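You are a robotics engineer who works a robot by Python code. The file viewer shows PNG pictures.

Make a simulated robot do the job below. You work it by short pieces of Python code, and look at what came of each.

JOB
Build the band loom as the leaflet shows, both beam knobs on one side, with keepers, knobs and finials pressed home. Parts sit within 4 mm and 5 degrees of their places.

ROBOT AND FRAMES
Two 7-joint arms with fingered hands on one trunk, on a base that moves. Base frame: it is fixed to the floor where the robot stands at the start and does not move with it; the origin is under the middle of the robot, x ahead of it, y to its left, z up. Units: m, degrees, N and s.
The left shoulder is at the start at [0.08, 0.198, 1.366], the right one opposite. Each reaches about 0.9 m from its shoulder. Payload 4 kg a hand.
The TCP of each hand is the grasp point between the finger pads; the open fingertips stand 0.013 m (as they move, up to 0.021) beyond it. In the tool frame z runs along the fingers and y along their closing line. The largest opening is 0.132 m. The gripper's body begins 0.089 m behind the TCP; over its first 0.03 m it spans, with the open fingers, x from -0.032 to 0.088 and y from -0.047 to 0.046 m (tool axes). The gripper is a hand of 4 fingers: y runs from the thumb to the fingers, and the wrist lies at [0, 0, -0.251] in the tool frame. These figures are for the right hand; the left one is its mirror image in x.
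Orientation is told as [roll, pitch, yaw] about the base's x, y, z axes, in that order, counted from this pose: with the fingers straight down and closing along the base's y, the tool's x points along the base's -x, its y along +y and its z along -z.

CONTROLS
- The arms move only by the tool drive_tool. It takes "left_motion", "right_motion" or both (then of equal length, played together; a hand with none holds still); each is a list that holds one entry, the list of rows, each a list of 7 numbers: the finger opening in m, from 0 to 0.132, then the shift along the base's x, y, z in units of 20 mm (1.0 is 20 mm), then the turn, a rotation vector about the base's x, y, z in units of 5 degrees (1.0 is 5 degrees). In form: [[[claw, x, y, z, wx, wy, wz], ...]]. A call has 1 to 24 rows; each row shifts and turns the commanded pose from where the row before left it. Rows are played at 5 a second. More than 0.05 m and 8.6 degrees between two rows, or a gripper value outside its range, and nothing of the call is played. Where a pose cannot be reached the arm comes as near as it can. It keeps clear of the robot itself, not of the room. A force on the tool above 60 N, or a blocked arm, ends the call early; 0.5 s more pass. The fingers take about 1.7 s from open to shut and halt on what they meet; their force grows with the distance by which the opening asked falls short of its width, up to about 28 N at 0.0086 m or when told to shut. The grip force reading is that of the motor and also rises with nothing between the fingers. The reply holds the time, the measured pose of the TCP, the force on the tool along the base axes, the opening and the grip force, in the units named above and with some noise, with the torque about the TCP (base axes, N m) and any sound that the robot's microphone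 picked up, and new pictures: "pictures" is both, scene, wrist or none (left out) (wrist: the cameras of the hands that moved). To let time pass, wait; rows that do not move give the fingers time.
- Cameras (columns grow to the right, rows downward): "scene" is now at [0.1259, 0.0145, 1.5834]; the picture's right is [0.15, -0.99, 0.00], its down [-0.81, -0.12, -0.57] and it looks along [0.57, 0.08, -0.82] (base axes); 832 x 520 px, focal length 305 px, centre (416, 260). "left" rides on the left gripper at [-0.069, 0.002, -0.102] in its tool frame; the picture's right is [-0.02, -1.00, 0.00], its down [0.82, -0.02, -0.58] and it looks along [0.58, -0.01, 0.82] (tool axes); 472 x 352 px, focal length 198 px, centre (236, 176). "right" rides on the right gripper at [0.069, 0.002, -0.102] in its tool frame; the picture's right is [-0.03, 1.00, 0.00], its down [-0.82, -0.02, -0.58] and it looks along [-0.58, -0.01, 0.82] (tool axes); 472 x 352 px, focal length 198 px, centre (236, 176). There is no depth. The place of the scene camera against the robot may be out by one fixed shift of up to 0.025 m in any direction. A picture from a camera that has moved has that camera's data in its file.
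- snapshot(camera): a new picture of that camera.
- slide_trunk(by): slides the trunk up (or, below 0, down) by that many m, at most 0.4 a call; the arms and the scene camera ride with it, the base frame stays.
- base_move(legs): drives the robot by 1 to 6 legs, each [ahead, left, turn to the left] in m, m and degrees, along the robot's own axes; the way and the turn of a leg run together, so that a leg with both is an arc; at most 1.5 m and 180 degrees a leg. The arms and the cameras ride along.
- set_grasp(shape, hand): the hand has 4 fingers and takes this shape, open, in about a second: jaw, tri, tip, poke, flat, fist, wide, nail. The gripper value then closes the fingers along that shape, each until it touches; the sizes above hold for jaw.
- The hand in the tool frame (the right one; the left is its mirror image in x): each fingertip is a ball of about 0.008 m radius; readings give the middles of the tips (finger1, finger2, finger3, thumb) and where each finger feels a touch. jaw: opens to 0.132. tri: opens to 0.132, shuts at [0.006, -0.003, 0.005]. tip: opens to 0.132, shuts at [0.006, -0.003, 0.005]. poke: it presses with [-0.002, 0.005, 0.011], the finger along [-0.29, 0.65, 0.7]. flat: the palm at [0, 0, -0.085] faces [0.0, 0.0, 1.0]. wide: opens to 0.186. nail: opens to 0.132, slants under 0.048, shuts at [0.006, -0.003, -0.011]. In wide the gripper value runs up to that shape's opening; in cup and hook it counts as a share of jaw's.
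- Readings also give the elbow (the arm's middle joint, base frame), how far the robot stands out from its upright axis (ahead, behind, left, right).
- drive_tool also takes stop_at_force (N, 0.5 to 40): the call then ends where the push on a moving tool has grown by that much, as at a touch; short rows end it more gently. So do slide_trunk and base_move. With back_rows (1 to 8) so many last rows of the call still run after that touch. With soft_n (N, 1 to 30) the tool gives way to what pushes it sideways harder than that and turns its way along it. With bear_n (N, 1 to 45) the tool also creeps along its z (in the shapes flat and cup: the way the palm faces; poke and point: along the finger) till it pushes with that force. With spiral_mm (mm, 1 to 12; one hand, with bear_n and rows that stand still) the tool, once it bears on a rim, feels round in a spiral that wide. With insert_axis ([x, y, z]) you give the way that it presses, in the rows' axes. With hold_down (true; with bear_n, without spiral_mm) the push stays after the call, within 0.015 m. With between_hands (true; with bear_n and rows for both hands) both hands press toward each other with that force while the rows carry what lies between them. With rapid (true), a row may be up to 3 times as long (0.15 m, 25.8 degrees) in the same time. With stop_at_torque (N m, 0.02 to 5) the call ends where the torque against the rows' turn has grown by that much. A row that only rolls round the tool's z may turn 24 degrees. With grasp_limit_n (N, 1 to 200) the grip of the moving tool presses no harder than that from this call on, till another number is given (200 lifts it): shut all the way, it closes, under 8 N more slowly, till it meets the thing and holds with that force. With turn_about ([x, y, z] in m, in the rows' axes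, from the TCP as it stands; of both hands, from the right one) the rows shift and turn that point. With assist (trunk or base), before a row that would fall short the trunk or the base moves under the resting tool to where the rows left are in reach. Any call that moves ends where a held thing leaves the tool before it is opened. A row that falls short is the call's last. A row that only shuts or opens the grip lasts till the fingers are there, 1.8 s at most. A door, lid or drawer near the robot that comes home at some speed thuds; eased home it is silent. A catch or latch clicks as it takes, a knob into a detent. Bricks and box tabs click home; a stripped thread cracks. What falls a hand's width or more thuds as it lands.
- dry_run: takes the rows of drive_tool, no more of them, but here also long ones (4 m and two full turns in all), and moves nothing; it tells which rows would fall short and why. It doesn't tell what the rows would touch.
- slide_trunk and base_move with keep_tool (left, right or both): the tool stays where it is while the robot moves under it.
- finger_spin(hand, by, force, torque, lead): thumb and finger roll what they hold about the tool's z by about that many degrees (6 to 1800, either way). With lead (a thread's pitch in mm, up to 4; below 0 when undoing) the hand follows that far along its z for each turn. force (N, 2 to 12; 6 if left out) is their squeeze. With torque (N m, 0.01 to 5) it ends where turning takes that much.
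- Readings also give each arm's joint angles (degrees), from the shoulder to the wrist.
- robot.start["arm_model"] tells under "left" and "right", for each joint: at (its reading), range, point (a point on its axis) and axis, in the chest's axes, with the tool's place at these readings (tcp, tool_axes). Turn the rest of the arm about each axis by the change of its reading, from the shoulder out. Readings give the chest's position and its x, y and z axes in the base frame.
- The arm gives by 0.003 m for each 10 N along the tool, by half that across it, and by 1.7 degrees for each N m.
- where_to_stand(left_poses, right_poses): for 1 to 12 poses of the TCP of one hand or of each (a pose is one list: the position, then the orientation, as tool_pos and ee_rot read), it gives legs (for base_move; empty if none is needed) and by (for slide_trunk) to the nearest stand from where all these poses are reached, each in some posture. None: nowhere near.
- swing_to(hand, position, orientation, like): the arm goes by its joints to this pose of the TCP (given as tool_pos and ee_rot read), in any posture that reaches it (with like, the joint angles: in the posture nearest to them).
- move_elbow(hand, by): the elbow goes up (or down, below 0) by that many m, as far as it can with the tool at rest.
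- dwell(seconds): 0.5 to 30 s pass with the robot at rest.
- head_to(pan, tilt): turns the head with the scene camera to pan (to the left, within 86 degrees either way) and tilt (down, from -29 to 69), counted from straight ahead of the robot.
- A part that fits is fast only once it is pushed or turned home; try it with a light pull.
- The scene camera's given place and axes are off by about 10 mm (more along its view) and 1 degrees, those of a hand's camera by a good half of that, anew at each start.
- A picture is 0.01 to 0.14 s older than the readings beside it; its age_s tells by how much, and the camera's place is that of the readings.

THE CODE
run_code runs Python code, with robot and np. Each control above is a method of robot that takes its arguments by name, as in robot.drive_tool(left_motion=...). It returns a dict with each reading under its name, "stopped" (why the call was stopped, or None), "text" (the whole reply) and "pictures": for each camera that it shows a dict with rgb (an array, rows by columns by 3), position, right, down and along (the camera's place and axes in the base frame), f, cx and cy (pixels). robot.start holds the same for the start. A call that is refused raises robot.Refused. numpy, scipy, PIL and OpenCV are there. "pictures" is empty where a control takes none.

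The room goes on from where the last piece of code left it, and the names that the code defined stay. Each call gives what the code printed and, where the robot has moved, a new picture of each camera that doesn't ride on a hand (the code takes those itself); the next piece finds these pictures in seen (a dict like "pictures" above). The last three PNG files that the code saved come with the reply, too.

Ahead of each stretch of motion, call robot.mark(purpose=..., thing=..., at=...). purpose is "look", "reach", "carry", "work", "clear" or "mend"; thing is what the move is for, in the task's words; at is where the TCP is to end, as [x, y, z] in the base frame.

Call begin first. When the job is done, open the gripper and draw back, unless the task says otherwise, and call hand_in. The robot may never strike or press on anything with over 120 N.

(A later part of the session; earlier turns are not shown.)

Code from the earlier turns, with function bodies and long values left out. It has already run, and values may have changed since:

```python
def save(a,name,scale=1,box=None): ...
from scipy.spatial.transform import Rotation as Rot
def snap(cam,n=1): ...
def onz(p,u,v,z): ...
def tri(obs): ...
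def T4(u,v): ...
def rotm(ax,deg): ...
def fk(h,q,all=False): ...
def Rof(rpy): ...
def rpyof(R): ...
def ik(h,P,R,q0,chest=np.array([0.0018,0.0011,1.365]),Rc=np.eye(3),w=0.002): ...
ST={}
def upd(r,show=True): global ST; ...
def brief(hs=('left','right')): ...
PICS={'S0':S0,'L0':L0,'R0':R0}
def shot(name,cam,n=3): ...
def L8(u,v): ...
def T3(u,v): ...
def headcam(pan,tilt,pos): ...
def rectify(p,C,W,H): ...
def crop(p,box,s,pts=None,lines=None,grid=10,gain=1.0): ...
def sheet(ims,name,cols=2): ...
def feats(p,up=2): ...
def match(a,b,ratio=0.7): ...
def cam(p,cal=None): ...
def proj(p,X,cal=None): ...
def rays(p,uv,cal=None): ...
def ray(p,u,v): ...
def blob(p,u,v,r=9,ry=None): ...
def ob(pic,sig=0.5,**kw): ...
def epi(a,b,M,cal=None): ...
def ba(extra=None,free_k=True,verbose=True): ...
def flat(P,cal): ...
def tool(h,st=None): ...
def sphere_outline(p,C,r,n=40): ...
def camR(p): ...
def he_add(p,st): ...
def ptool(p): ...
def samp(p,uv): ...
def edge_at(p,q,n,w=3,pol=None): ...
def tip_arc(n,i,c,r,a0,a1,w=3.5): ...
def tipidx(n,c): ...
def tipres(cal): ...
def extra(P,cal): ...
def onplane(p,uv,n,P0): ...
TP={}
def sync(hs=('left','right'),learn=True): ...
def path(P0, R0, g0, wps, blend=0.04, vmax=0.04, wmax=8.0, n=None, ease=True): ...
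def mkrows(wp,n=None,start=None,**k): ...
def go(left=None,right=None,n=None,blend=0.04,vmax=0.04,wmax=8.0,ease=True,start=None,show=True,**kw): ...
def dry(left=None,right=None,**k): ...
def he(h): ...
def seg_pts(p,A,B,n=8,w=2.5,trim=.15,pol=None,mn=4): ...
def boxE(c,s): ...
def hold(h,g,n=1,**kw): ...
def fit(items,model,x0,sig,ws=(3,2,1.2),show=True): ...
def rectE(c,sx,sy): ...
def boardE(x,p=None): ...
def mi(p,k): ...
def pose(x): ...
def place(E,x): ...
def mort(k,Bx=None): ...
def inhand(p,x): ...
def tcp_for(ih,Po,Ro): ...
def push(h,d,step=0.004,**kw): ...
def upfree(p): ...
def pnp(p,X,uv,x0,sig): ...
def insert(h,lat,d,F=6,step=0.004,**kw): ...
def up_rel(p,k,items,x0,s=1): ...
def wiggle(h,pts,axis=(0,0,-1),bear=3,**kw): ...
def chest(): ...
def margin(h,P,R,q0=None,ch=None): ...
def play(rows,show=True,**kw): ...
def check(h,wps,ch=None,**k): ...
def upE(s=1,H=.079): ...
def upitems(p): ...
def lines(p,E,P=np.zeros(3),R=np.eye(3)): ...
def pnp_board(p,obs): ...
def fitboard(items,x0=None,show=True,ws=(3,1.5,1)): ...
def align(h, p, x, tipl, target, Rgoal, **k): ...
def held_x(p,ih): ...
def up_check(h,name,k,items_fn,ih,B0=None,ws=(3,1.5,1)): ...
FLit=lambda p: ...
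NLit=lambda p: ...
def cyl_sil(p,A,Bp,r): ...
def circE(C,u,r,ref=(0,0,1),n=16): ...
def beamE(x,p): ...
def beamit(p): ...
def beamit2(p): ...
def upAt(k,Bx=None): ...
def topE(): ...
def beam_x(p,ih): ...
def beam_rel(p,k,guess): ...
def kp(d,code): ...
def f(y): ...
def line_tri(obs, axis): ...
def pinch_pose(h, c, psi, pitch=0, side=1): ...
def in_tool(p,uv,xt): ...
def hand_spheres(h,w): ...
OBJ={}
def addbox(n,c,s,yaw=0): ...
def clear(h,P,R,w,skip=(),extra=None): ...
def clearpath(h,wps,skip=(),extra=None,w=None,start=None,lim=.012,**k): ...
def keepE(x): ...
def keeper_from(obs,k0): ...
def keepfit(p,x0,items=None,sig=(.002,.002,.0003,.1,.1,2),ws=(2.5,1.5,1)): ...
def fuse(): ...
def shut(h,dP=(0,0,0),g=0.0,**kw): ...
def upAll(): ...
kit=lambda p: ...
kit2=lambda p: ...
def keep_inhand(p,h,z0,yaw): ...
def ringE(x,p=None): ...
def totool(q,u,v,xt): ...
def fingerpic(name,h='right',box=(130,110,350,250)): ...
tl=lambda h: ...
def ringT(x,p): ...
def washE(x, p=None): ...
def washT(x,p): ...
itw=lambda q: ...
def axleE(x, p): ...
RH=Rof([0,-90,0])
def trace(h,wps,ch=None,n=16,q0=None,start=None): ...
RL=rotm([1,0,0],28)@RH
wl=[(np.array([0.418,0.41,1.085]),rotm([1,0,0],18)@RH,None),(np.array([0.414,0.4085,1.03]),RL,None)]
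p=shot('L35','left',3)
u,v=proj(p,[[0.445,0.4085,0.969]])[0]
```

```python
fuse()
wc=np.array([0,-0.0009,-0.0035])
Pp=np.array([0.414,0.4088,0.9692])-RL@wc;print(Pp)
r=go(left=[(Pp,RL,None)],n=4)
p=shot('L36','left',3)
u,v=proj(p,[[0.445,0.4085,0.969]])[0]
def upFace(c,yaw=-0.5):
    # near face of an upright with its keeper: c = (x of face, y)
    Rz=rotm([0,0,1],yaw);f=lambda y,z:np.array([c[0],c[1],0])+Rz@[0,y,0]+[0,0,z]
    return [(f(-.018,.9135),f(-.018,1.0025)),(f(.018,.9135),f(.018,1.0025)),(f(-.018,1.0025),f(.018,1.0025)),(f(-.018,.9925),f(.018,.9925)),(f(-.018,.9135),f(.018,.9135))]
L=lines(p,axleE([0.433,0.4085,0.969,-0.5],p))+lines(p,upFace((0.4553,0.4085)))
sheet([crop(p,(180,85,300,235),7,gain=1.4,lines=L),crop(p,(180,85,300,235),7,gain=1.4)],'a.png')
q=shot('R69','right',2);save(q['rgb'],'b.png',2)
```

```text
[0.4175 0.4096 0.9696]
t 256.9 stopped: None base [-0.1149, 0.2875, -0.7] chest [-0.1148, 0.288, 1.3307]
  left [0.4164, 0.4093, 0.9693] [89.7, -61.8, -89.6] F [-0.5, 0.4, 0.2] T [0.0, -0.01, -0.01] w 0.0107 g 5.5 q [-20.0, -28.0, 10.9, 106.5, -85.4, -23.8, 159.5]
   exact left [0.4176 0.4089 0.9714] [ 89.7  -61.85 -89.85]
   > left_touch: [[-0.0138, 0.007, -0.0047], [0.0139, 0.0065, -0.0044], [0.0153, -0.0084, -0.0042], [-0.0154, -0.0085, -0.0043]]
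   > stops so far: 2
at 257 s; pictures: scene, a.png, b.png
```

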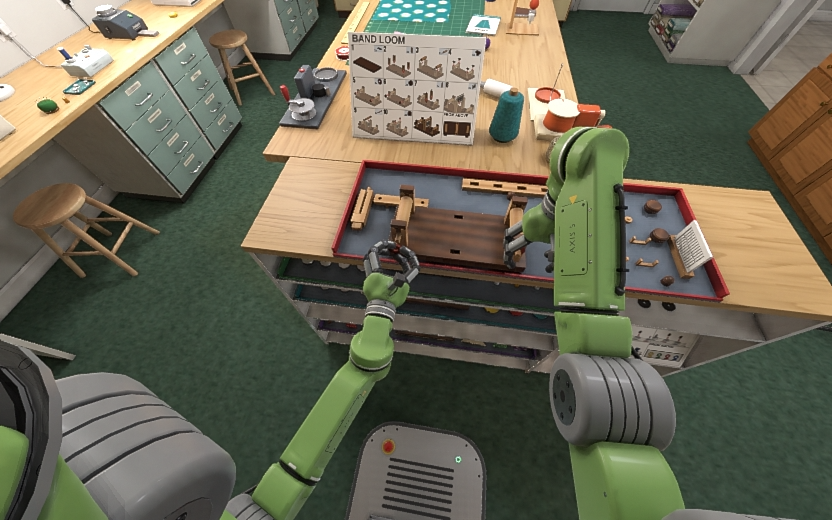

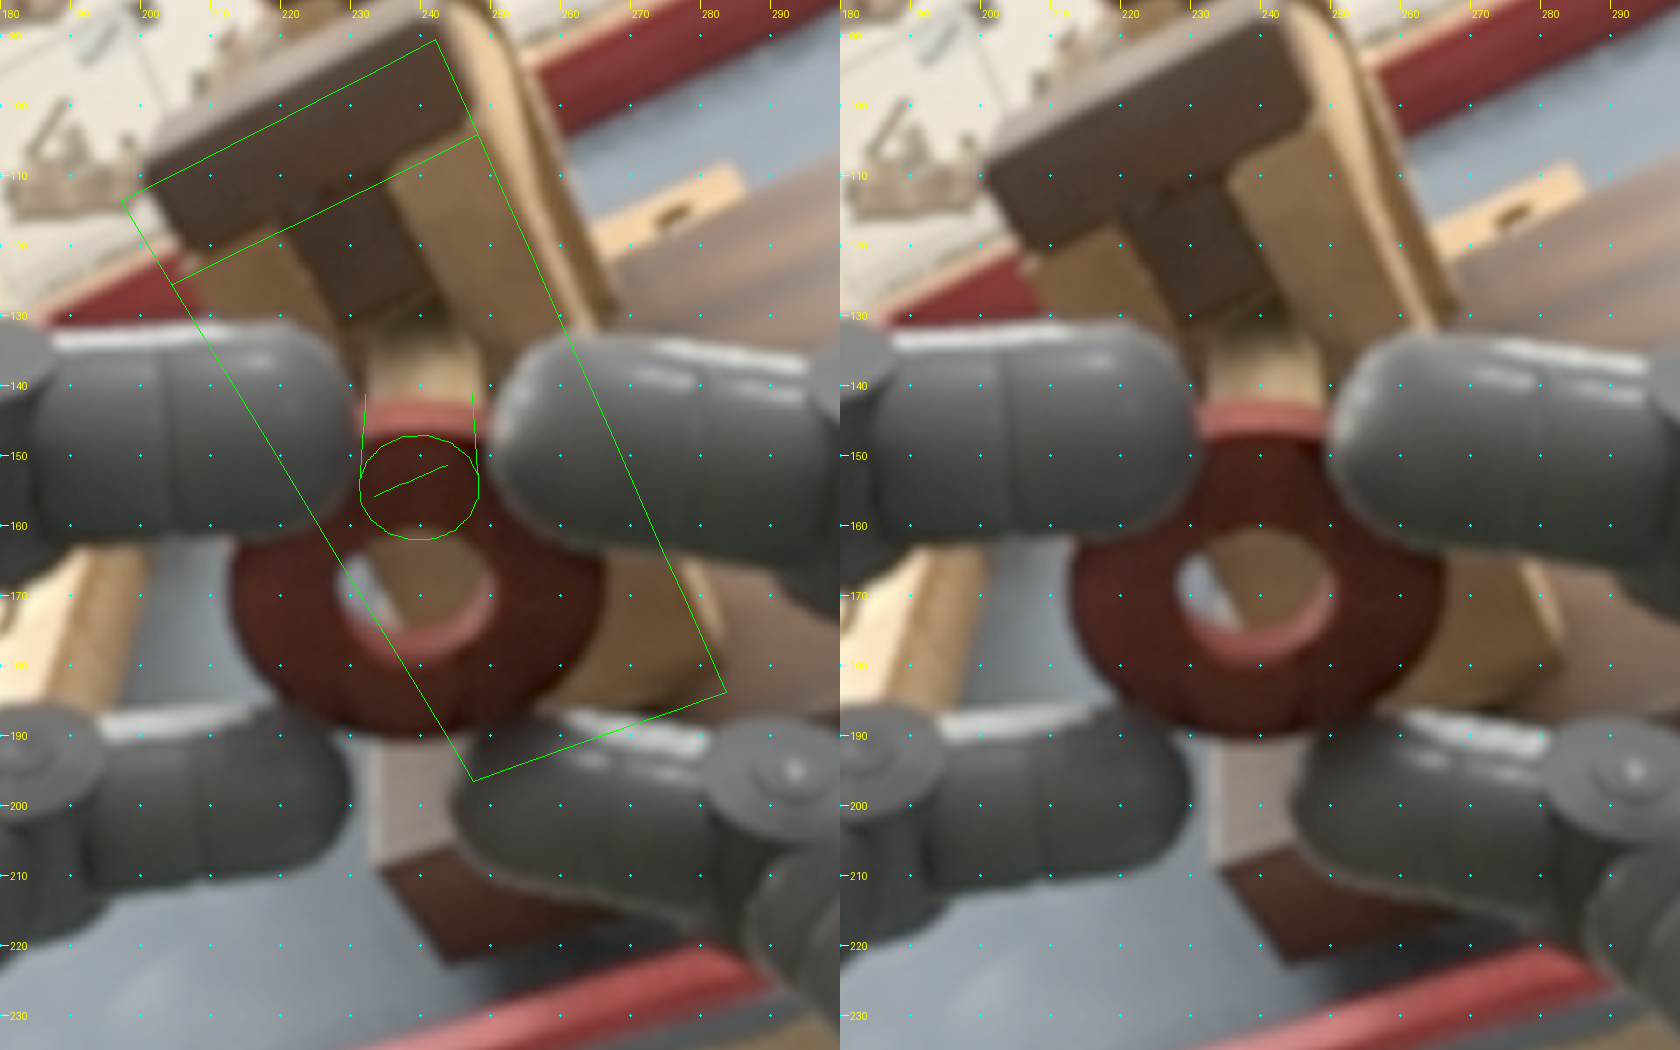

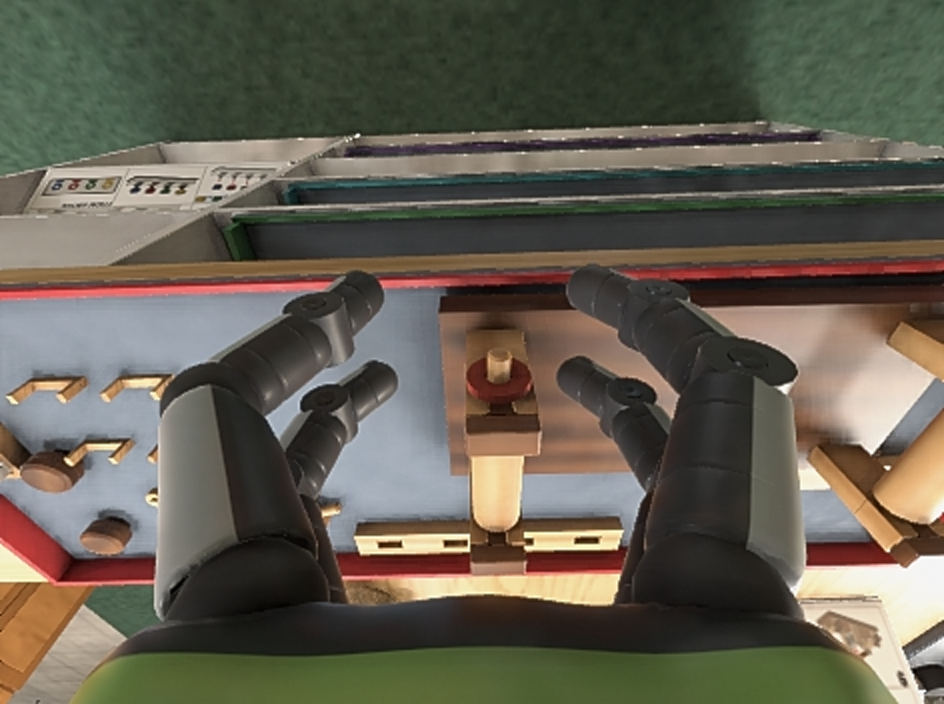

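```python
p=PICS['L36']
def upF(x,p=None):
    E=upFace((x[0],x[1]));d=np.array([0,0,x[2]]);return [(a+d,b+d) for a,b in E]+cyl_sil(p,np.array([x[0]-0.02,x[1],0.969+x[2]]),np.array([x[0],x[1],0.969+x[2]]),0.006)
it=[(p,0,.03,.2),(p,0,.62,.85),(p,0,.9,.98),(p,1,.9,.98),(p,1,.82,.88),(p,1,.28,.38),(p,2,.1,.9),(p,3,.05,.25),(p,3,.75,.95),(p,4,.05,.3)]
xu,d=fit(it,upF,[0.4575,0.4078,0.0012],[.003,.003,.003],ws=(2.5,1.5,1.2))
P,R=ptool(p);print('washer centre',P+R@wc,'axle',xu[1],0.969+xu[2])
crop(p,(180,85,300,205),9,gain=1.4,lines=lines(p,upF(xu,p))).save('a.png')
```

```text
fit [ 0.4598  0.4075 -0.0003] 
 sd [0.0006 0.0001 0.0002] 
 res [(0, -0.25), (0, -0.32), (0, 0.31), (1, 0.46), (1, -0.91), (1, 0.27), (3, 0.13), (3, 0.12), (4, -0.41)]
washer centre [0.4141 0.4081 0.971 ] axle 0.4074606287909562 0.9687027572033998
at 257 s; pictures: a.png
```

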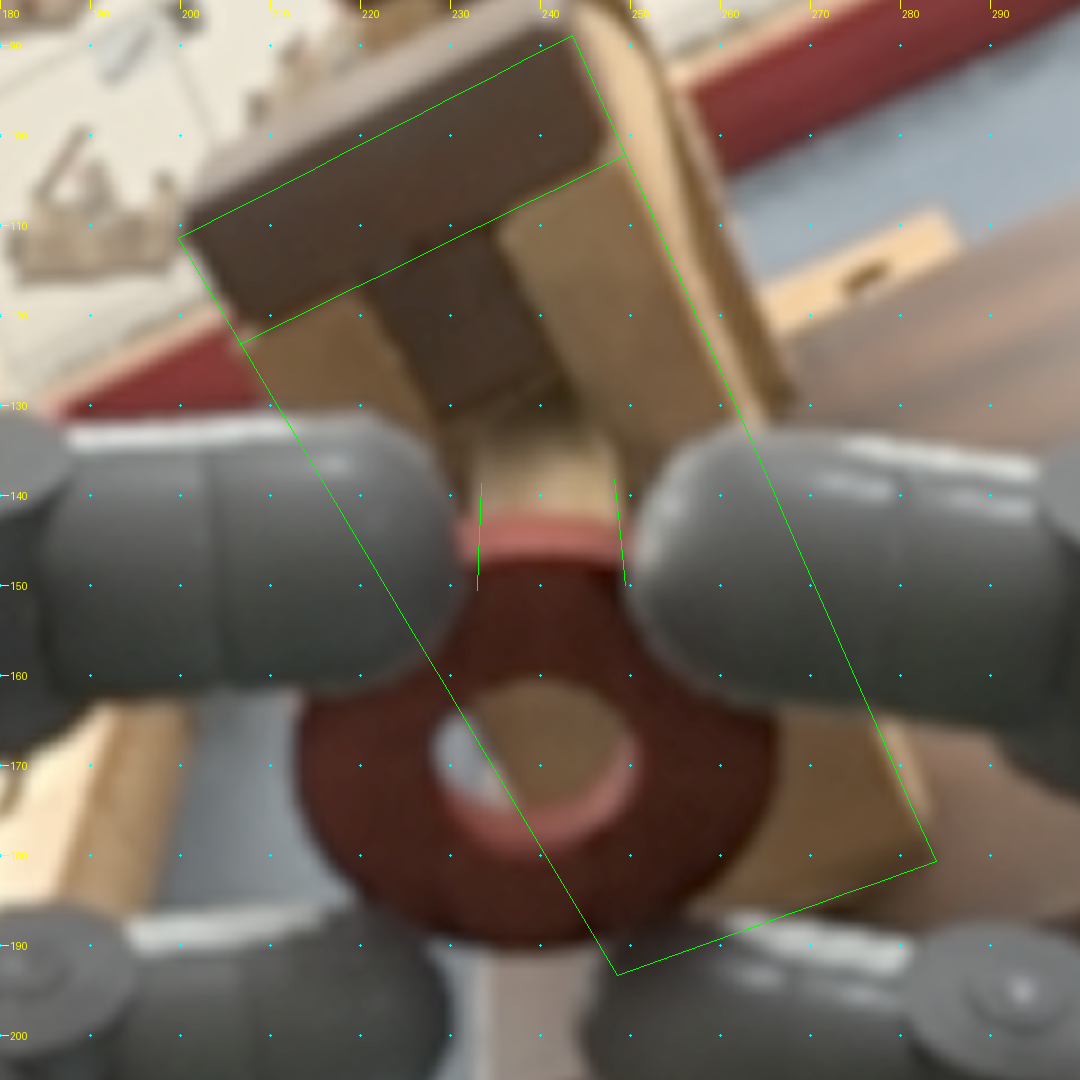

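```python
robot.mark(purpose="work",thing="red washer",at=[0.457,0.4085,0.968])
r=insert('left',[0.004,-0.0006,-0.0011],[0.036,-0.0003,0],F=2.5,step=0.004)
p=shot('L37','left',2)
crop(p,(170,90,310,230),7,gain=1.5).save('a.png')
```

```text
t 259.1 stopped: stopped in row 8 (left hand): the force on the tool changed by as much as was asked; the commanded pose now lies on the row's line, as far along as the tool got base [-0.1149, 0.2875, -0.7] chest [-0.1146, 0.2879, 1.3307]
  left [0.441, 0.4097, 0.9681] [89.6, -61.9, -89.6] F [1.0, 0.8, 2.1] T [-0.01, 0.01, -0.01] w 0.0104 g 5.6 q [-17.9, -24.2, 11.7, 102.7, -83.5, -21.4, 156.2]
   exact left [0.4424 0.4071 0.9703] [ 89.53 -61.85 -89.66]
   > left_touch: [[-0.0136, 0.0074, -0.0035], [0.0135, 0.0068, -0.0044], [0.0155, -0.0066, -0.0034], [-0.0147, -0.0087, -0.005]]
   > stops so far: 2
   went [ 0.0248 -0.0017 -0.001 ]
at 259 s; pictures: scene, a.png
```

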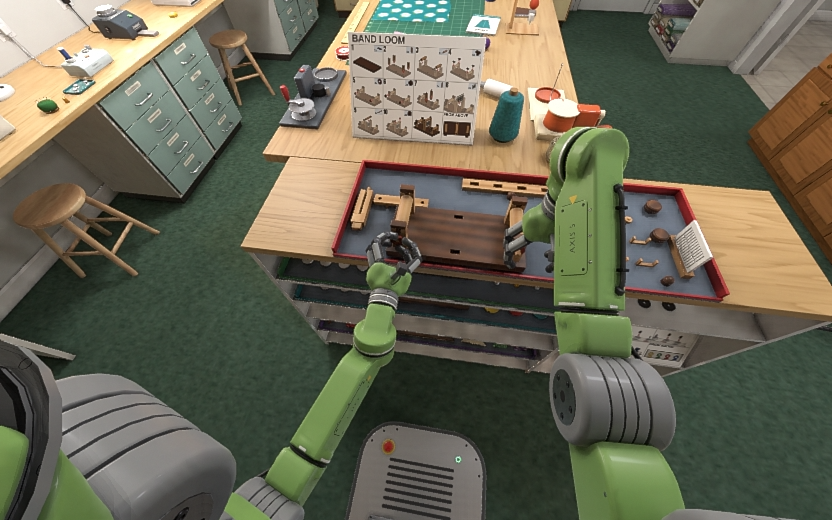

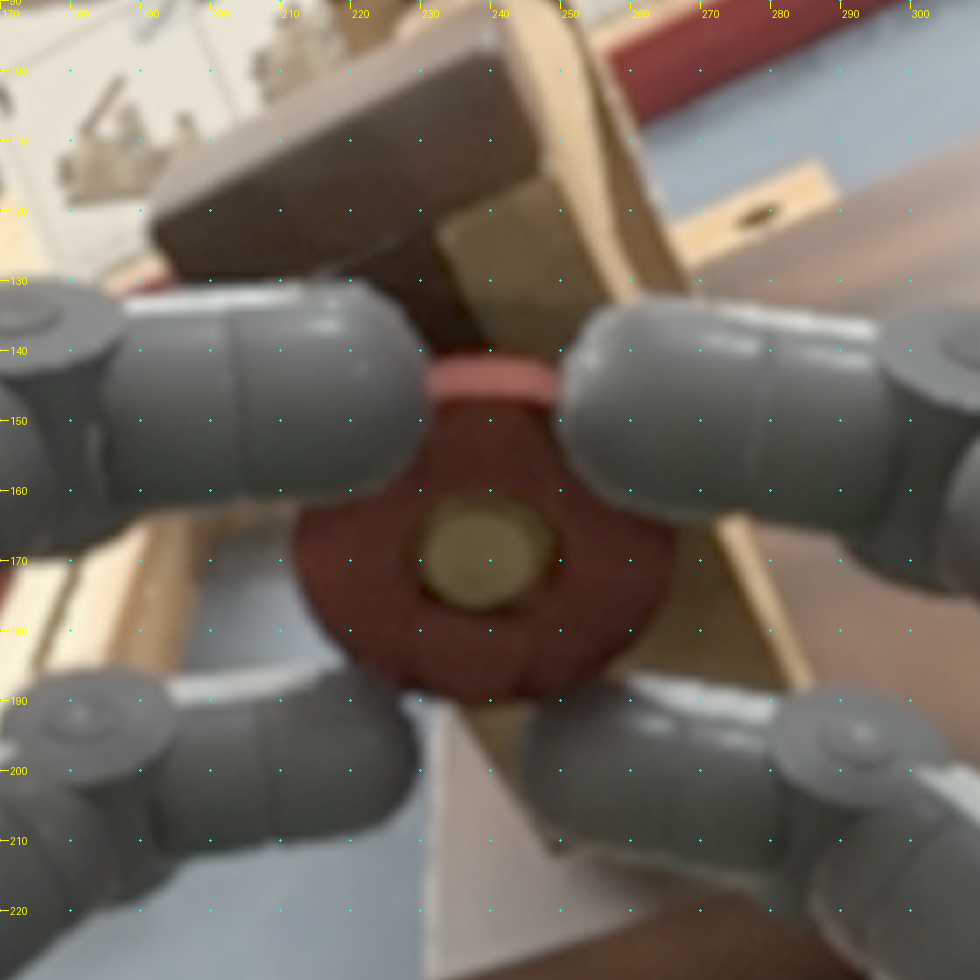

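```python
r=insert('left',[0.001,0.0003,0.0009],[0.016,-0.0001,0],F=3,step=0.004)
p=shot('L38','left',2)
crop(p,(170,90,310,230),7,gain=1.5).save('a.png')
```

```text
t 261.3 stopped: stopped in row 6 (left hand): the force on the tool changed by as much as was asked; the commanded pose now lies on the row's line, as far along as the tool got base [-0.1149, 0.2875, -0.7] chest [-0.115, 0.2879, 1.3307]
  left [0.4571, 0.4076, 0.9702] [89.5, -61.9, -89.6] F [-0.7, 0.4, 1.4] T [-0.04, 0.04, -0.01] w 0.0108 g 4.8 q [-16.8, -22.2, 12.4, 100.4, -82.1, -20.2, 154.0]
   exact left [0.4576 0.4077 0.9707] [ 89.6  -61.87 -89.77]
   > left_touch: [[-0.0142, 0.0063, -0.0048], [0.0141, 0.0067, -0.0054], [0.0149, -0.0066, -0.0044], [-0.0153, -0.0093, -0.0047]]
   > stops so far: 2
   went [0.0152 0.0005 0.0004]
at 261 s; pictures: scene, a.png
```

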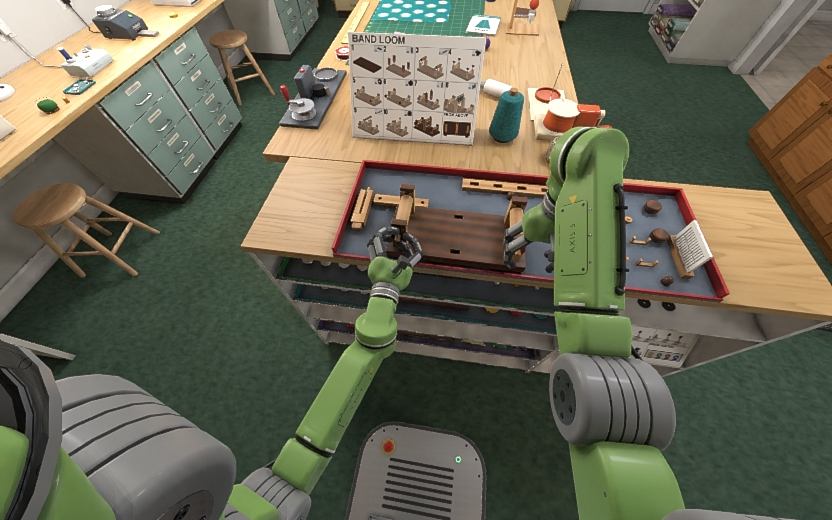

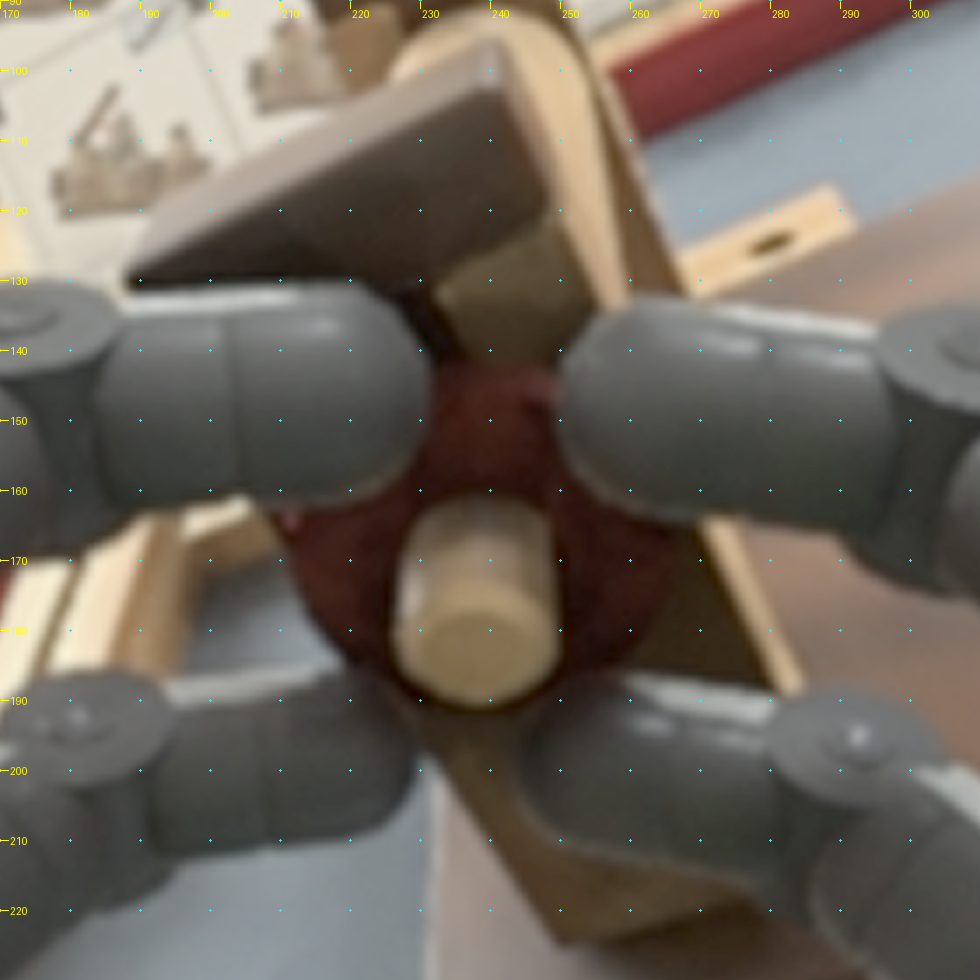

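```python
OBJ['washL']=(np.array([0.4535,0.4085,0.969]),np.array([0.0025,0.017,0.017]),np.eye(3))
ims=[]
for k,q in PICS.items():
    if q.get('cam')=='right':
        for nm,c in(('k1',(0.7017,-0.2723,0.9)),('k2',(0.5967,-0.2625,0.9))):
            o=cam(q)[0];D=np.linalg.norm(np.array(c)-o);u,v=proj(q,[c])[0]
            if (np.array(c)-o)@np.array(q['along'])>0.05 and 15<u<457 and 15<v<337 and D<0.5: print(k,nm,round(D,2),int(u),int(v),end=' | ')
for k,c in(('R18',(0.65,-0.27,0.9)),('R26',(0.65,-0.27,0.9)),('R34',(0.6,-0.27,0.9)),('R35',(0.6,-0.27,0.9))):
    q=PICS[k];u,v=proj(q,[c])[0];ims.append(crop(q,(u-80,v-60,u+80,v+60),5,gain=1.5,grid=20))
sheet(ims,'a.png')
```

```text
R0 k2 0.46 131 276 | R1 k2 0.46 42 247 | R2 k2 0.46 44 247 | R3 k2 0.46 44 247 | R18 k1 0.33 149 246 | R18 k2 0.25 132 188 | R19 k1 0.33 149 247 | R19 k2 0.25 133 190 | R20 k1 0.3 130 282 | R20 k2 0.22 102 221 | R21 k1 0.47 66 220 | R21 k2 0.41 35 170 | R26 k1 0.3 195 246 | R26 k2 0.22 190 187 | R29 k1 0.38 290 282 | R29 k2 0.29 290 241 | R30 k1 0.36 297 313 | R30 k2 0.27 300 274 | R31 k1 0.36 296 312 | R31 k2 0.27 299 273 | R34 k1 0.21 228 176 | R34 k2 0.26 301 216 | R35 k1 0.18 226 206 | R35 k2 0.23 312 246 | R36 k1 0.17 227 209 | R36 k2 0.23 314 249 |
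at 261 s; pictures: a.png
```

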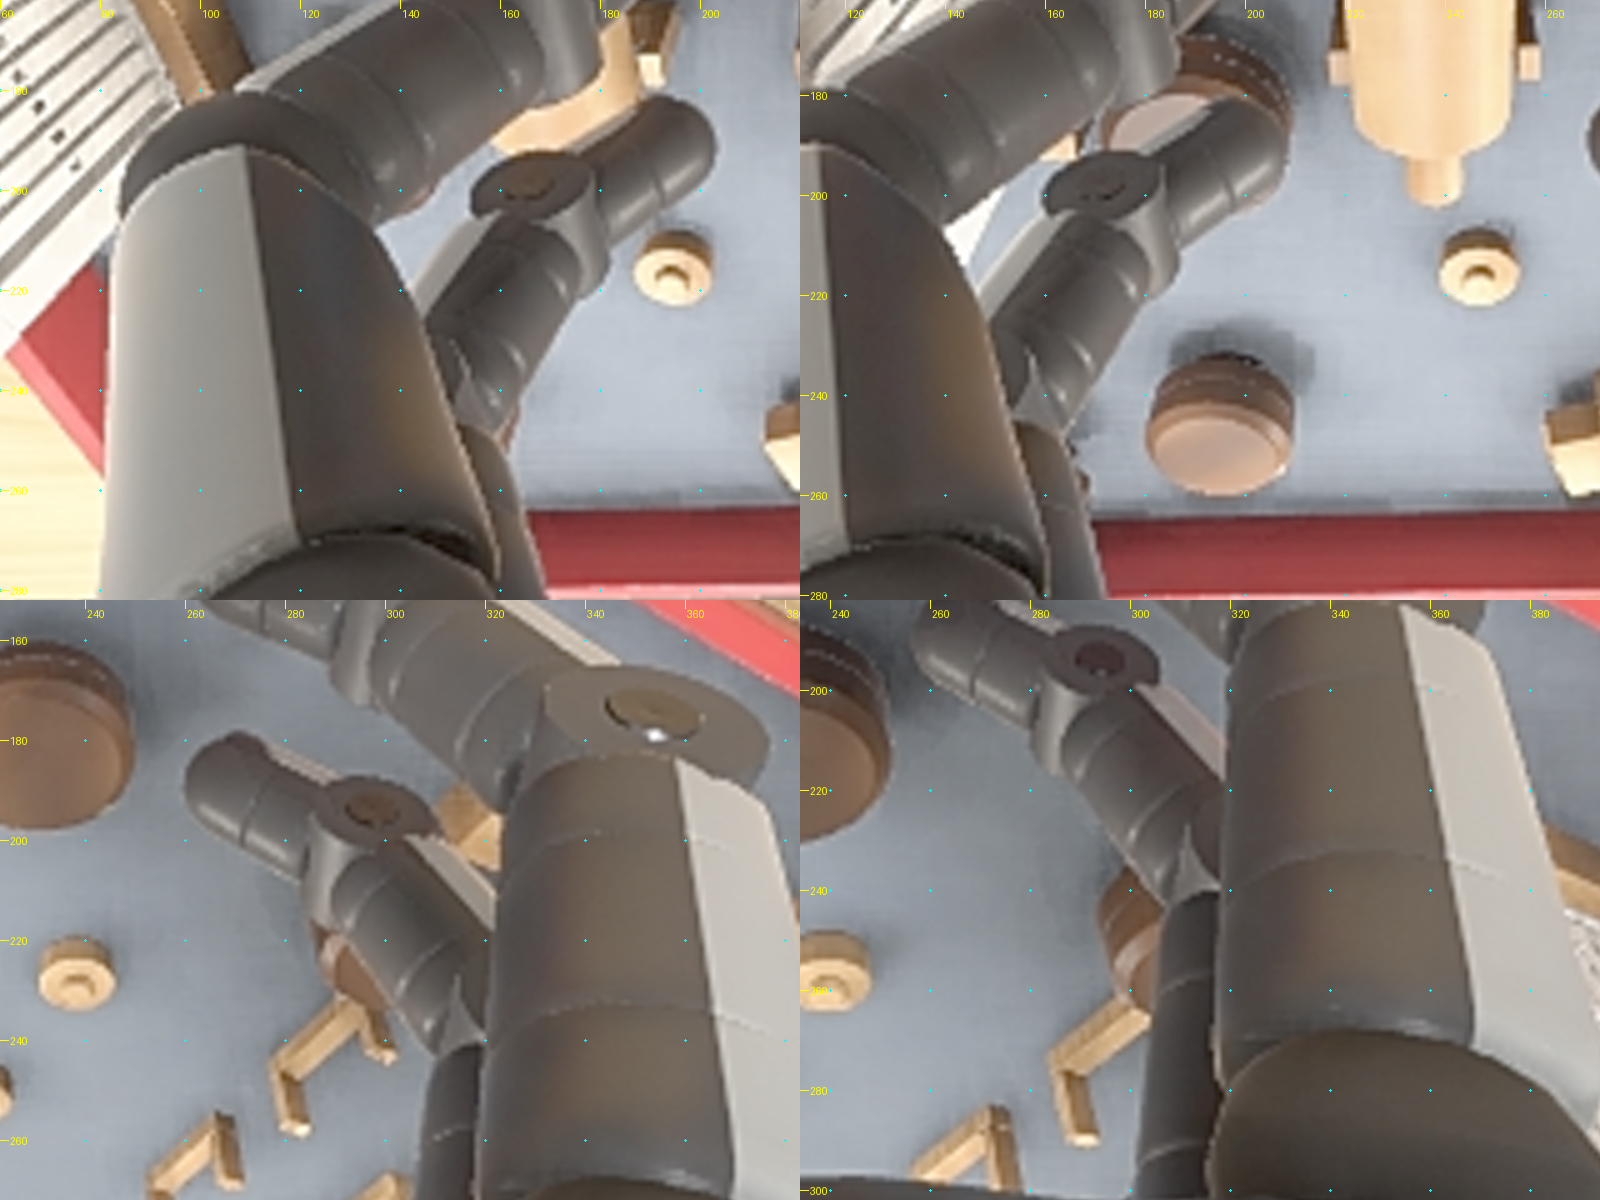

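```python
def knobE(x,p):
    # x,y, ztop, r, bevel height, top r, zbottom
    C=np.array([x[0],x[1],0]);Z=lambda z:C+[0,0,z];o=cam(p)[0];ref=np.array([o[0]-x[0],o[1]-x[1],0])
    return circE(Z(x[2]),[0,0,1],x[5],ref=ref)+circE(Z(x[2]-x[4]),[0,0,1],x[3],ref=ref)+circE(Z(x[6]),[0,0,1],x[3],ref=ref)+cyl_sil(p,Z(x[6]),Z(x[2]-x[4]),x[3])
xk=[0.7017,-0.2723,0.911,0.0215,0.004,0.018,0.887]
ims=[]
for k in('R26','R34','R35','R29'):
    q=PICS[k];u,v=proj(q,[[0.7017,-0.2723,0.9]])[0];hw=int(198*0.036/np.linalg.norm(cam(q)[0]-[0.7,-0.27,0.9]))
    ims.append(crop(q,(u-hw,v-hw,u+hw,v+hw),350/hw,gain=1.6,lines=lines(q,knobE(xk,q))))
sheet(ims,'a.png')
sheet([crop(PICS['R69'],(0,170,130,300),6,gain=1.3,grid=20),crop(PICS['R29'],(220,170,350,300),6,gain=1.3,grid=20),crop(PICS['S20'],(610,260,790,410),4.3,gain=1.3,grid=20),crop(PICS['R26'],(60,60,340,300),2.8,gain=1.3,grid=20)],'b.png')
```

```text
at 261 s; pictures: a.png, b.png
```

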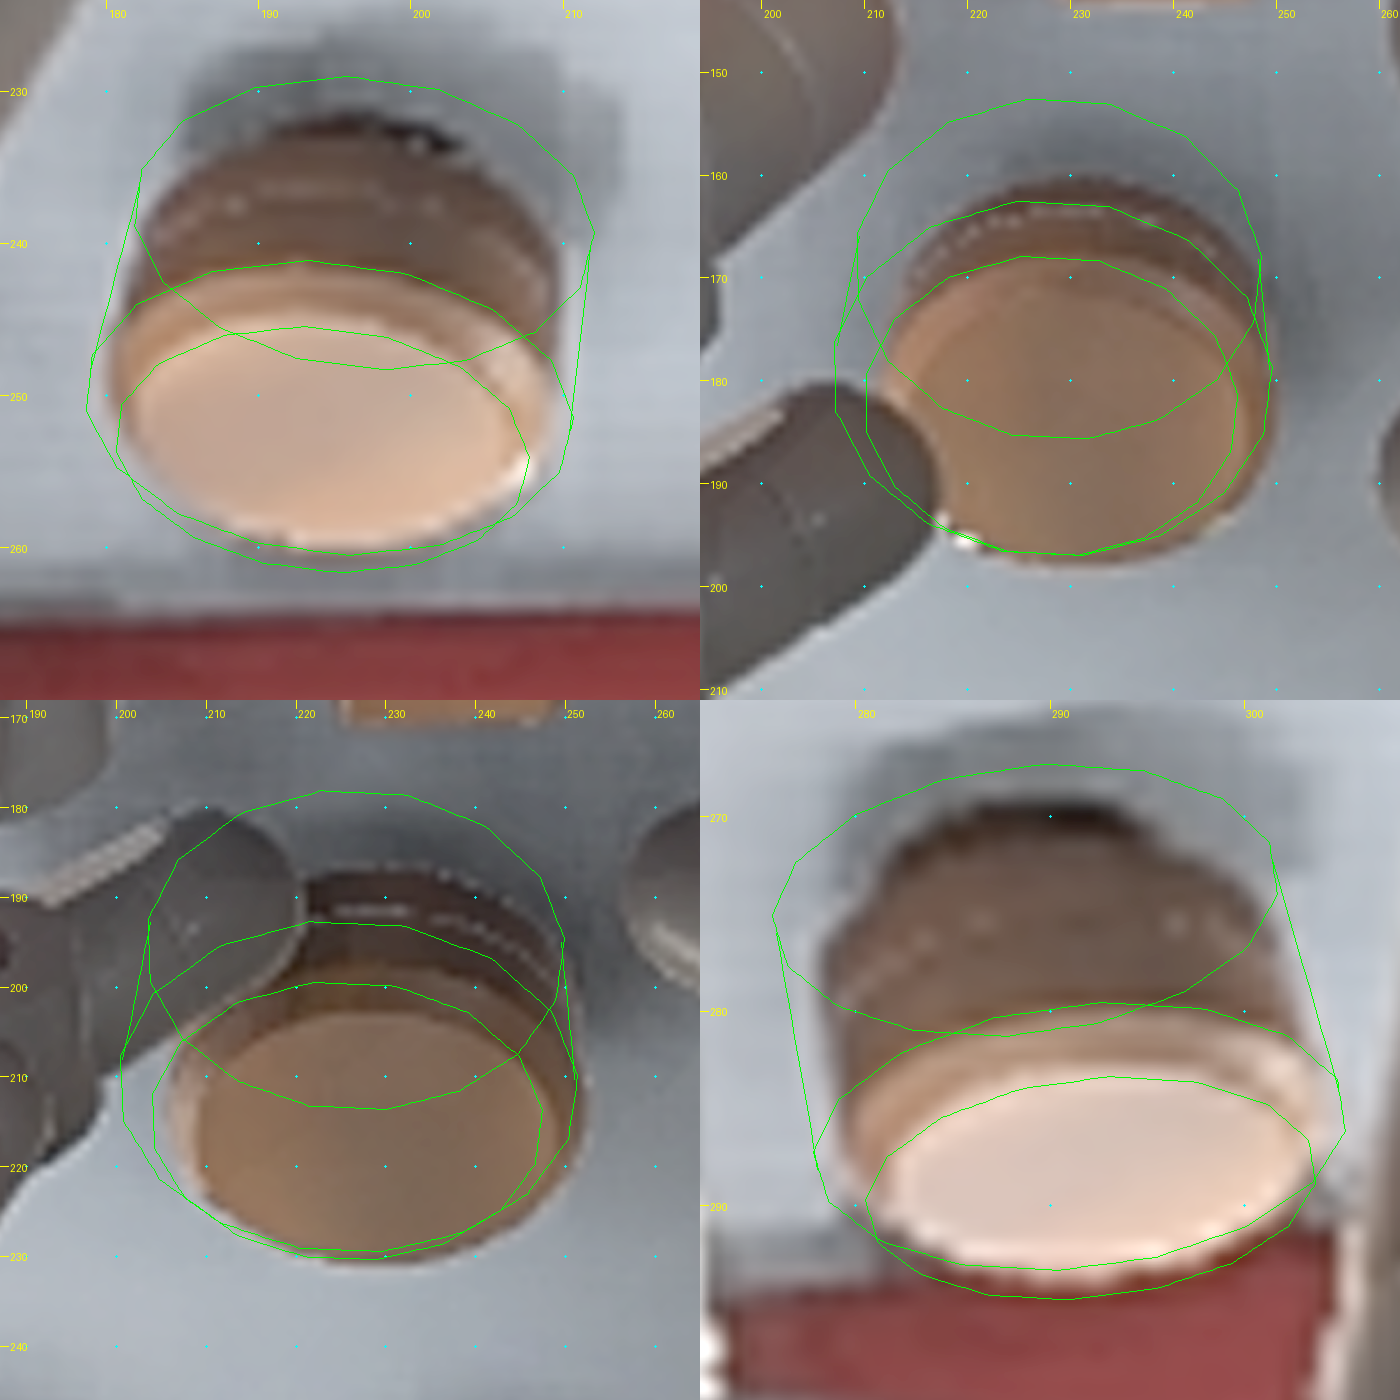

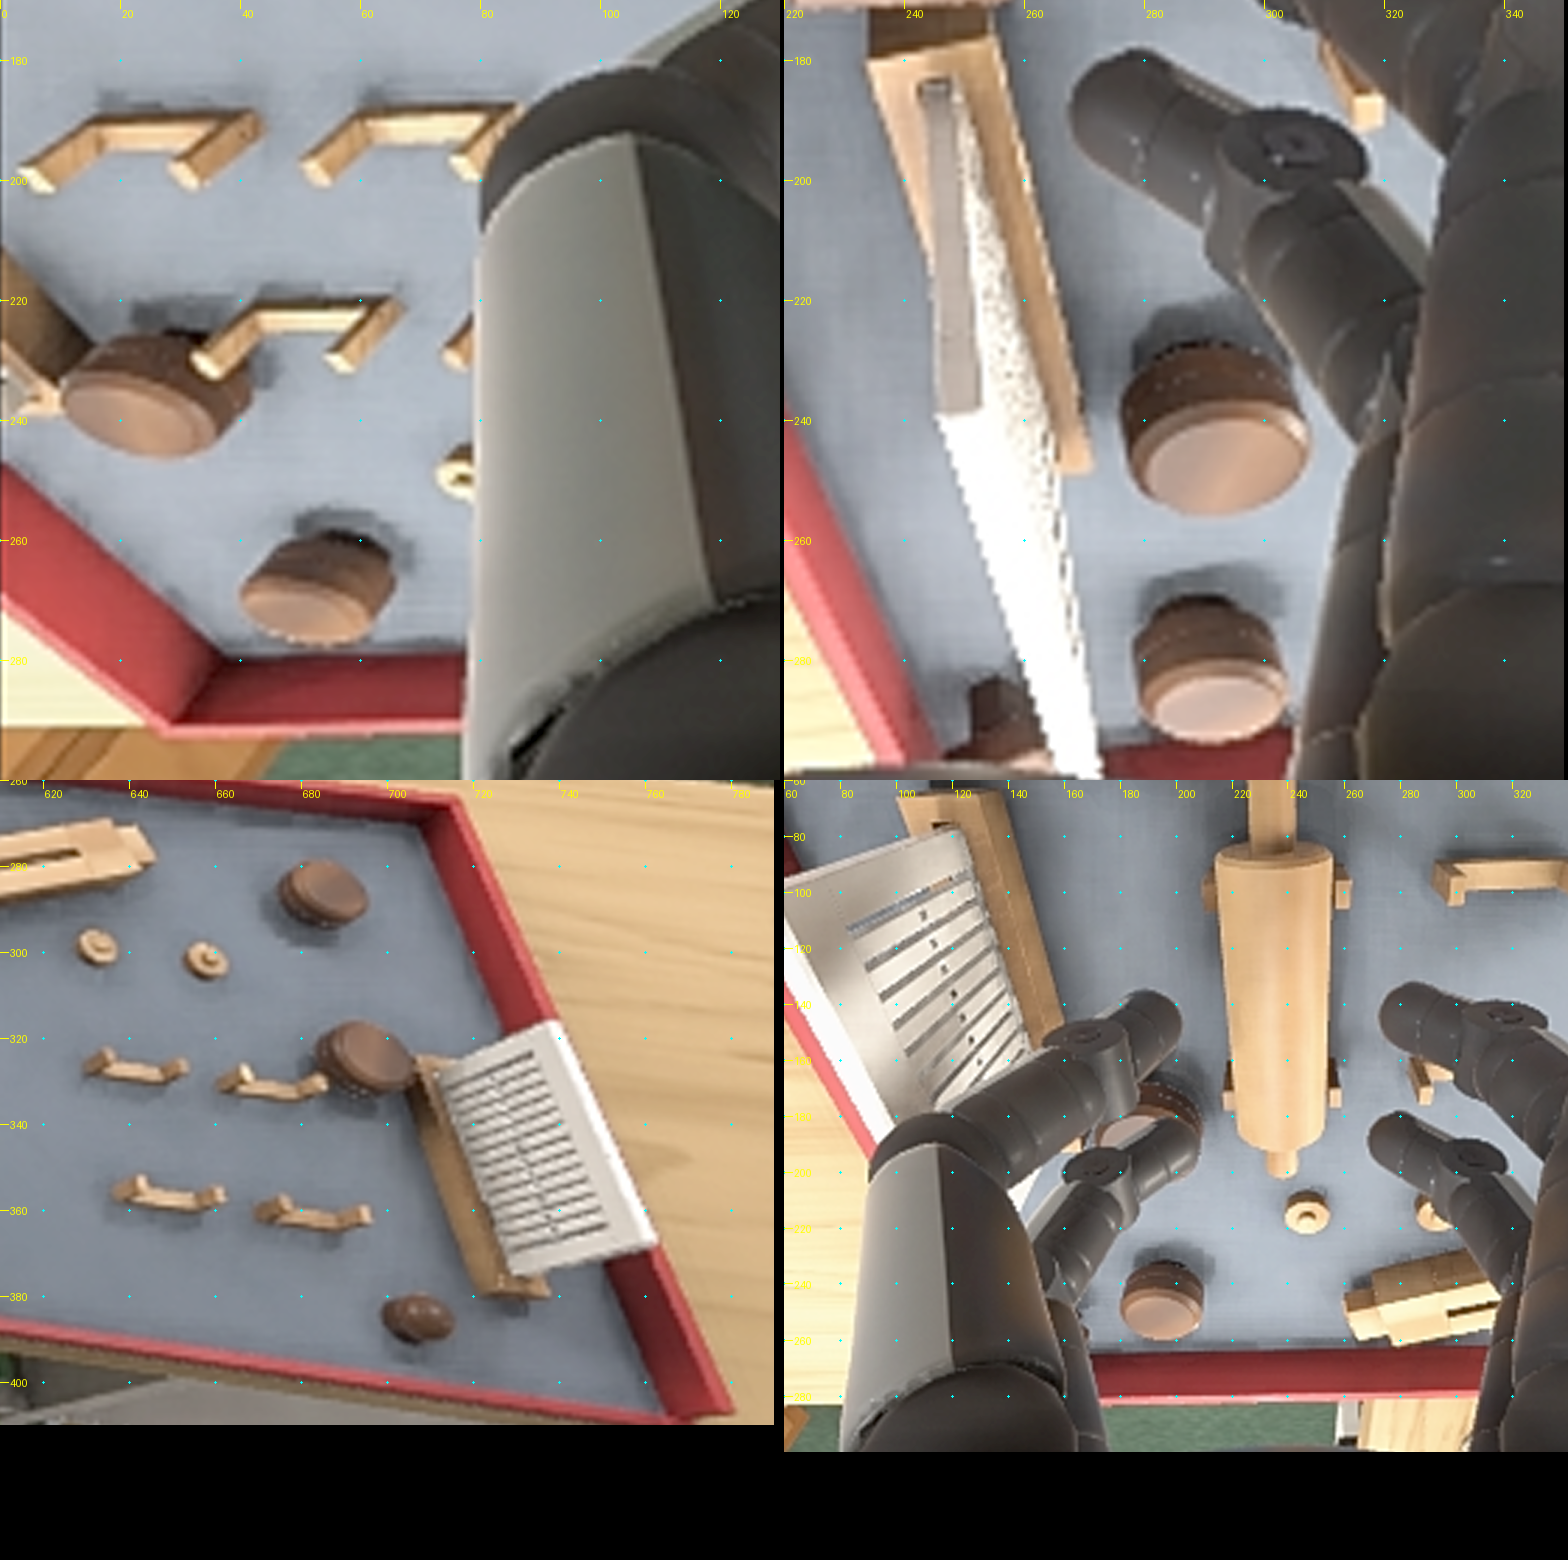

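```python
fuse()
P0=TP['left'][0].copy()
wl=[(P0+[-0.045,0,0.003],None,0.036),(np.array([0.405,0.405,1.03]),rotm([1,0,0],14)@Rof([0,-60,0]),0.036),(np.array([0.43,0.385,1.05]),Rof([0,-12,-45]),0.036)]
wr=[(np.array([0.42,0.12,1.04]),Rof([0,0,0]),0.06),(np.array([0.495,0.132,1.04]),Rof([0,0,0]),0.056)]
dry(left=wl,right=wr);trace('left',wl,n=14);clearpath('left',wl[1:],start=(wl[0][0],TP['left'][1]),w=0.05);clearpath('right',wr)
# cradle next to knob 2
q=PICS['R69']
for u,v in((34,231),(56,230),(44,220),(66,219)): print(onz(q,u,v,0.915),onz(q,u,v,0.905),onz(q,u,v,0.887))
s=PICS['S20']
for u,v in((665.5,327.5),(684.5,329.5)): print('scene',onz(s,u,v,0.915),onz(s,u,v,0.905))
```

```text
16 rows; every row is in reach
left fingertips at the last pose, as now bent (base frame): [[0.45, 0.384, 1.063], [0.425, 0.409, 1.056], [0.408, 0.393, 1.056], [0.432, 0.365, 1.064]]
right fingertips at the last pose, as now bent (base frame): [[0.477, 0.17, 1.036], [0.513, 0.17, 1.036], [0.513, 0.094, 1.036], [0.477, 0.094, 1.036]]
[0.445 0.408 0.971] [-18. -24.  12. 102. -82. -21. 155.] 0.0 j3 [-0.1   0.51  1.18] j4 [-0.1   0.5   1.01]
[0.424 0.408 0.975] [-20. -27.  12. 105. -83. -23. 156.] 0.0 j3 [-0.11  0.51  1.18] j4 [-0.11  0.51  1.01]
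[0.414 0.407 0.985] [-22. -33.  20. 107. -64. -29. 143.] 0.0 j3 [-0.12  0.52  1.19] j4 [-0.12  0.52  1.02]
[0.409 0.407 0.997] [-25. -37.  30. 108. -42. -43. 131.] 0.0 j3 [-0.13  0.53  1.2 ] j4 [-0.11  0.52  1.03]
[0.408 0.406 1.011] [-26. -38.  38. 110. -26. -58. 127.] 0.0 j3 [-0.13  0.53  1.2 ] j4 [-0.1   0.52  1.03]
[0.409 0.403 1.023] [-26. -37.  45. 108. -13. -74. 128.] 0.0 j3 [-0.12  0.53  1.2 ] j4 [-0.07  0.5   1.04]
[0.41  0.401 1.03 ] [-22. -36.  51. 107.   1. -85. 121.] 0.0 j3 [-0.13  0.52  1.19] j4 [-0.05  0.49  1.04]
[0.412 0.399 1.034] [-18. -34.  57. 103.  15. -95. 115.] 0.0 j3 [-0.12  0.51  1.19] j4 [-0.03  0.48  1.05]
[0.415 0.397 1.038] [ -14.  -31.   63.   97.   27. -107.  112.] 0.0 j3 [-0.12  0.51  1.19] j4 [-0.    0.48  1.06]
[0.419 0.394 1.041] [ -11.  -27.   69.   87.   38. -118.  112.] 0.0 j3 [-0.11  0.5   1.18] j4 [0.03 0.47 1.08]
[0.422 0.391 1.044] [ -10.  -22.   75.   76.   49. -129.  113.] 0.0 j3 [-0.1   0.49  1.17] j4 [0.06 0.47 1.1 ]
[0.426 0.388 1.047] [  -8.  -15.   80.   63.   58. -138.  115.] 0.0 j3 [-0.08  0.49  1.17] j4 [0.09 0.47 1.13]
[0.429 0.386 1.049] [  -8.   -9.   82.   51.   65. -145.  116.] 0.0 j3 [-0.06  0.49  1.16] j4 [0.11 0.46 1.15]
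[0.43  0.385 1.05 ] [  -8.   -6.   83.   45.   68. -148.  117.] 0.0 j3 [-0.05  0.49  1.16] j4 [0.12 0.46 1.16]
clearance left {}
clearance right {}
[ 0.5653 -0.2175  0.915 ] [ 0.5767 -0.2329  0.905 ] [ 0.5973 -0.2608  0.887 ]
[ 0.5644 -0.1809  0.915 ] [ 0.5757 -0.1947  0.905 ] [ 0.5962 -0.2195  0.887 ]
[ 0.5408 -0.1867  0.915 ] [ 0.5511 -0.2007  0.905 ] [ 0.5696 -0.226   0.887 ]
[ 0.54   -0.1518  0.915 ] [ 0.5502 -0.1642  0.905 ] [ 0.5686 -0.1866  0.887 ]
scene [ 0.5737 -0.1838  0.915 ] [ 0.5786 -0.1915  0.905 ]
scene [ 0.5749 -0.2254  0.915 ] [ 0.5798 -0.2337  0.905 ]
at 261 s; pictures: scene
```

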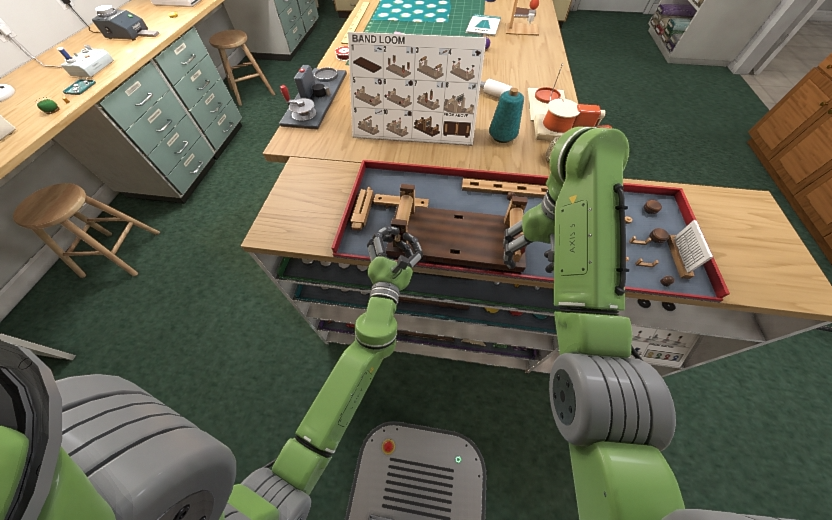

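```python
robot.mark(purpose="clear",thing="red washer",at=[0.43,0.385,1.05])
r=play({'left':[[0.028,0,0,0,0,0,0],[0.036,-0.05,0,0,0,0,0]]},grasp_limit_n=200)
print(ST['left_fingertips'])
if not tl('left'):
    r=go(left=wl,right=wr)
    p=shot('L39','left',2);save(p['rgb'],'a.png',2)
    q=shot('R70','right',2);save(q['rgb'],'b.png',2)
```

```text
t 263.6 stopped: None base [-0.1149, 0.2875, -0.7] chest [-0.1145, 0.2879, 1.3307]
  left [0.4568, 0.4097, 0.9685] [89.5, -61.9, -89.6] F [-0.1, 0.3, -0.3] T [-0.01, -0.01, 0.01] w 0.0353 g 0.0 q [-16.8, -22.2, 12.1, 100.7, -82.6, -20.1, 154.5]
   exact left [0.4558 0.4088 0.9709] [ 89.53 -61.82 -89.75]
   > stops so far: 2
[[-0.0173, 0.0266, -0.0114], [0.0179, 0.0266, -0.0105], [0.0184, -0.0256, -0.0112], [-0.0189, -0.0261, -0.011]]
t 267.4 stopped: None base [-0.1149, 0.2875, -0.7] chest [-0.1128, 0.2878, 1.3382]
  left [0.4305, 0.3854, 1.0479] [0.3, -12.0, -44.8] F [0.1, 0.6, 0.8] T [-0.02, 0.0, -0.02] w 0.0353 g 0.0 q [-7.8, -6.5, 80.6, 49.0, 68.0, -148.6, 117.7]
  right [0.4933, 0.1328, 1.0401] [0.2, 0.0, 0.0] F [0.5, -0.2, 0.6] T [-0.02, 0.02, 0.02] w 0.058 g 0.0 q [-5.2, 22.6, 64.6, 25.3, 120.8, 147.1, 35.3]
   exact left [0.4308 0.3837 1.0489] [  0.21 -11.93 -44.8 ]
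   exact right [0.4934 0.132  1.0406] [ 0.17 -0.03 -0.09]
   > stops so far: 2
at 267 s; pictures: scene, a.png, b.png
```

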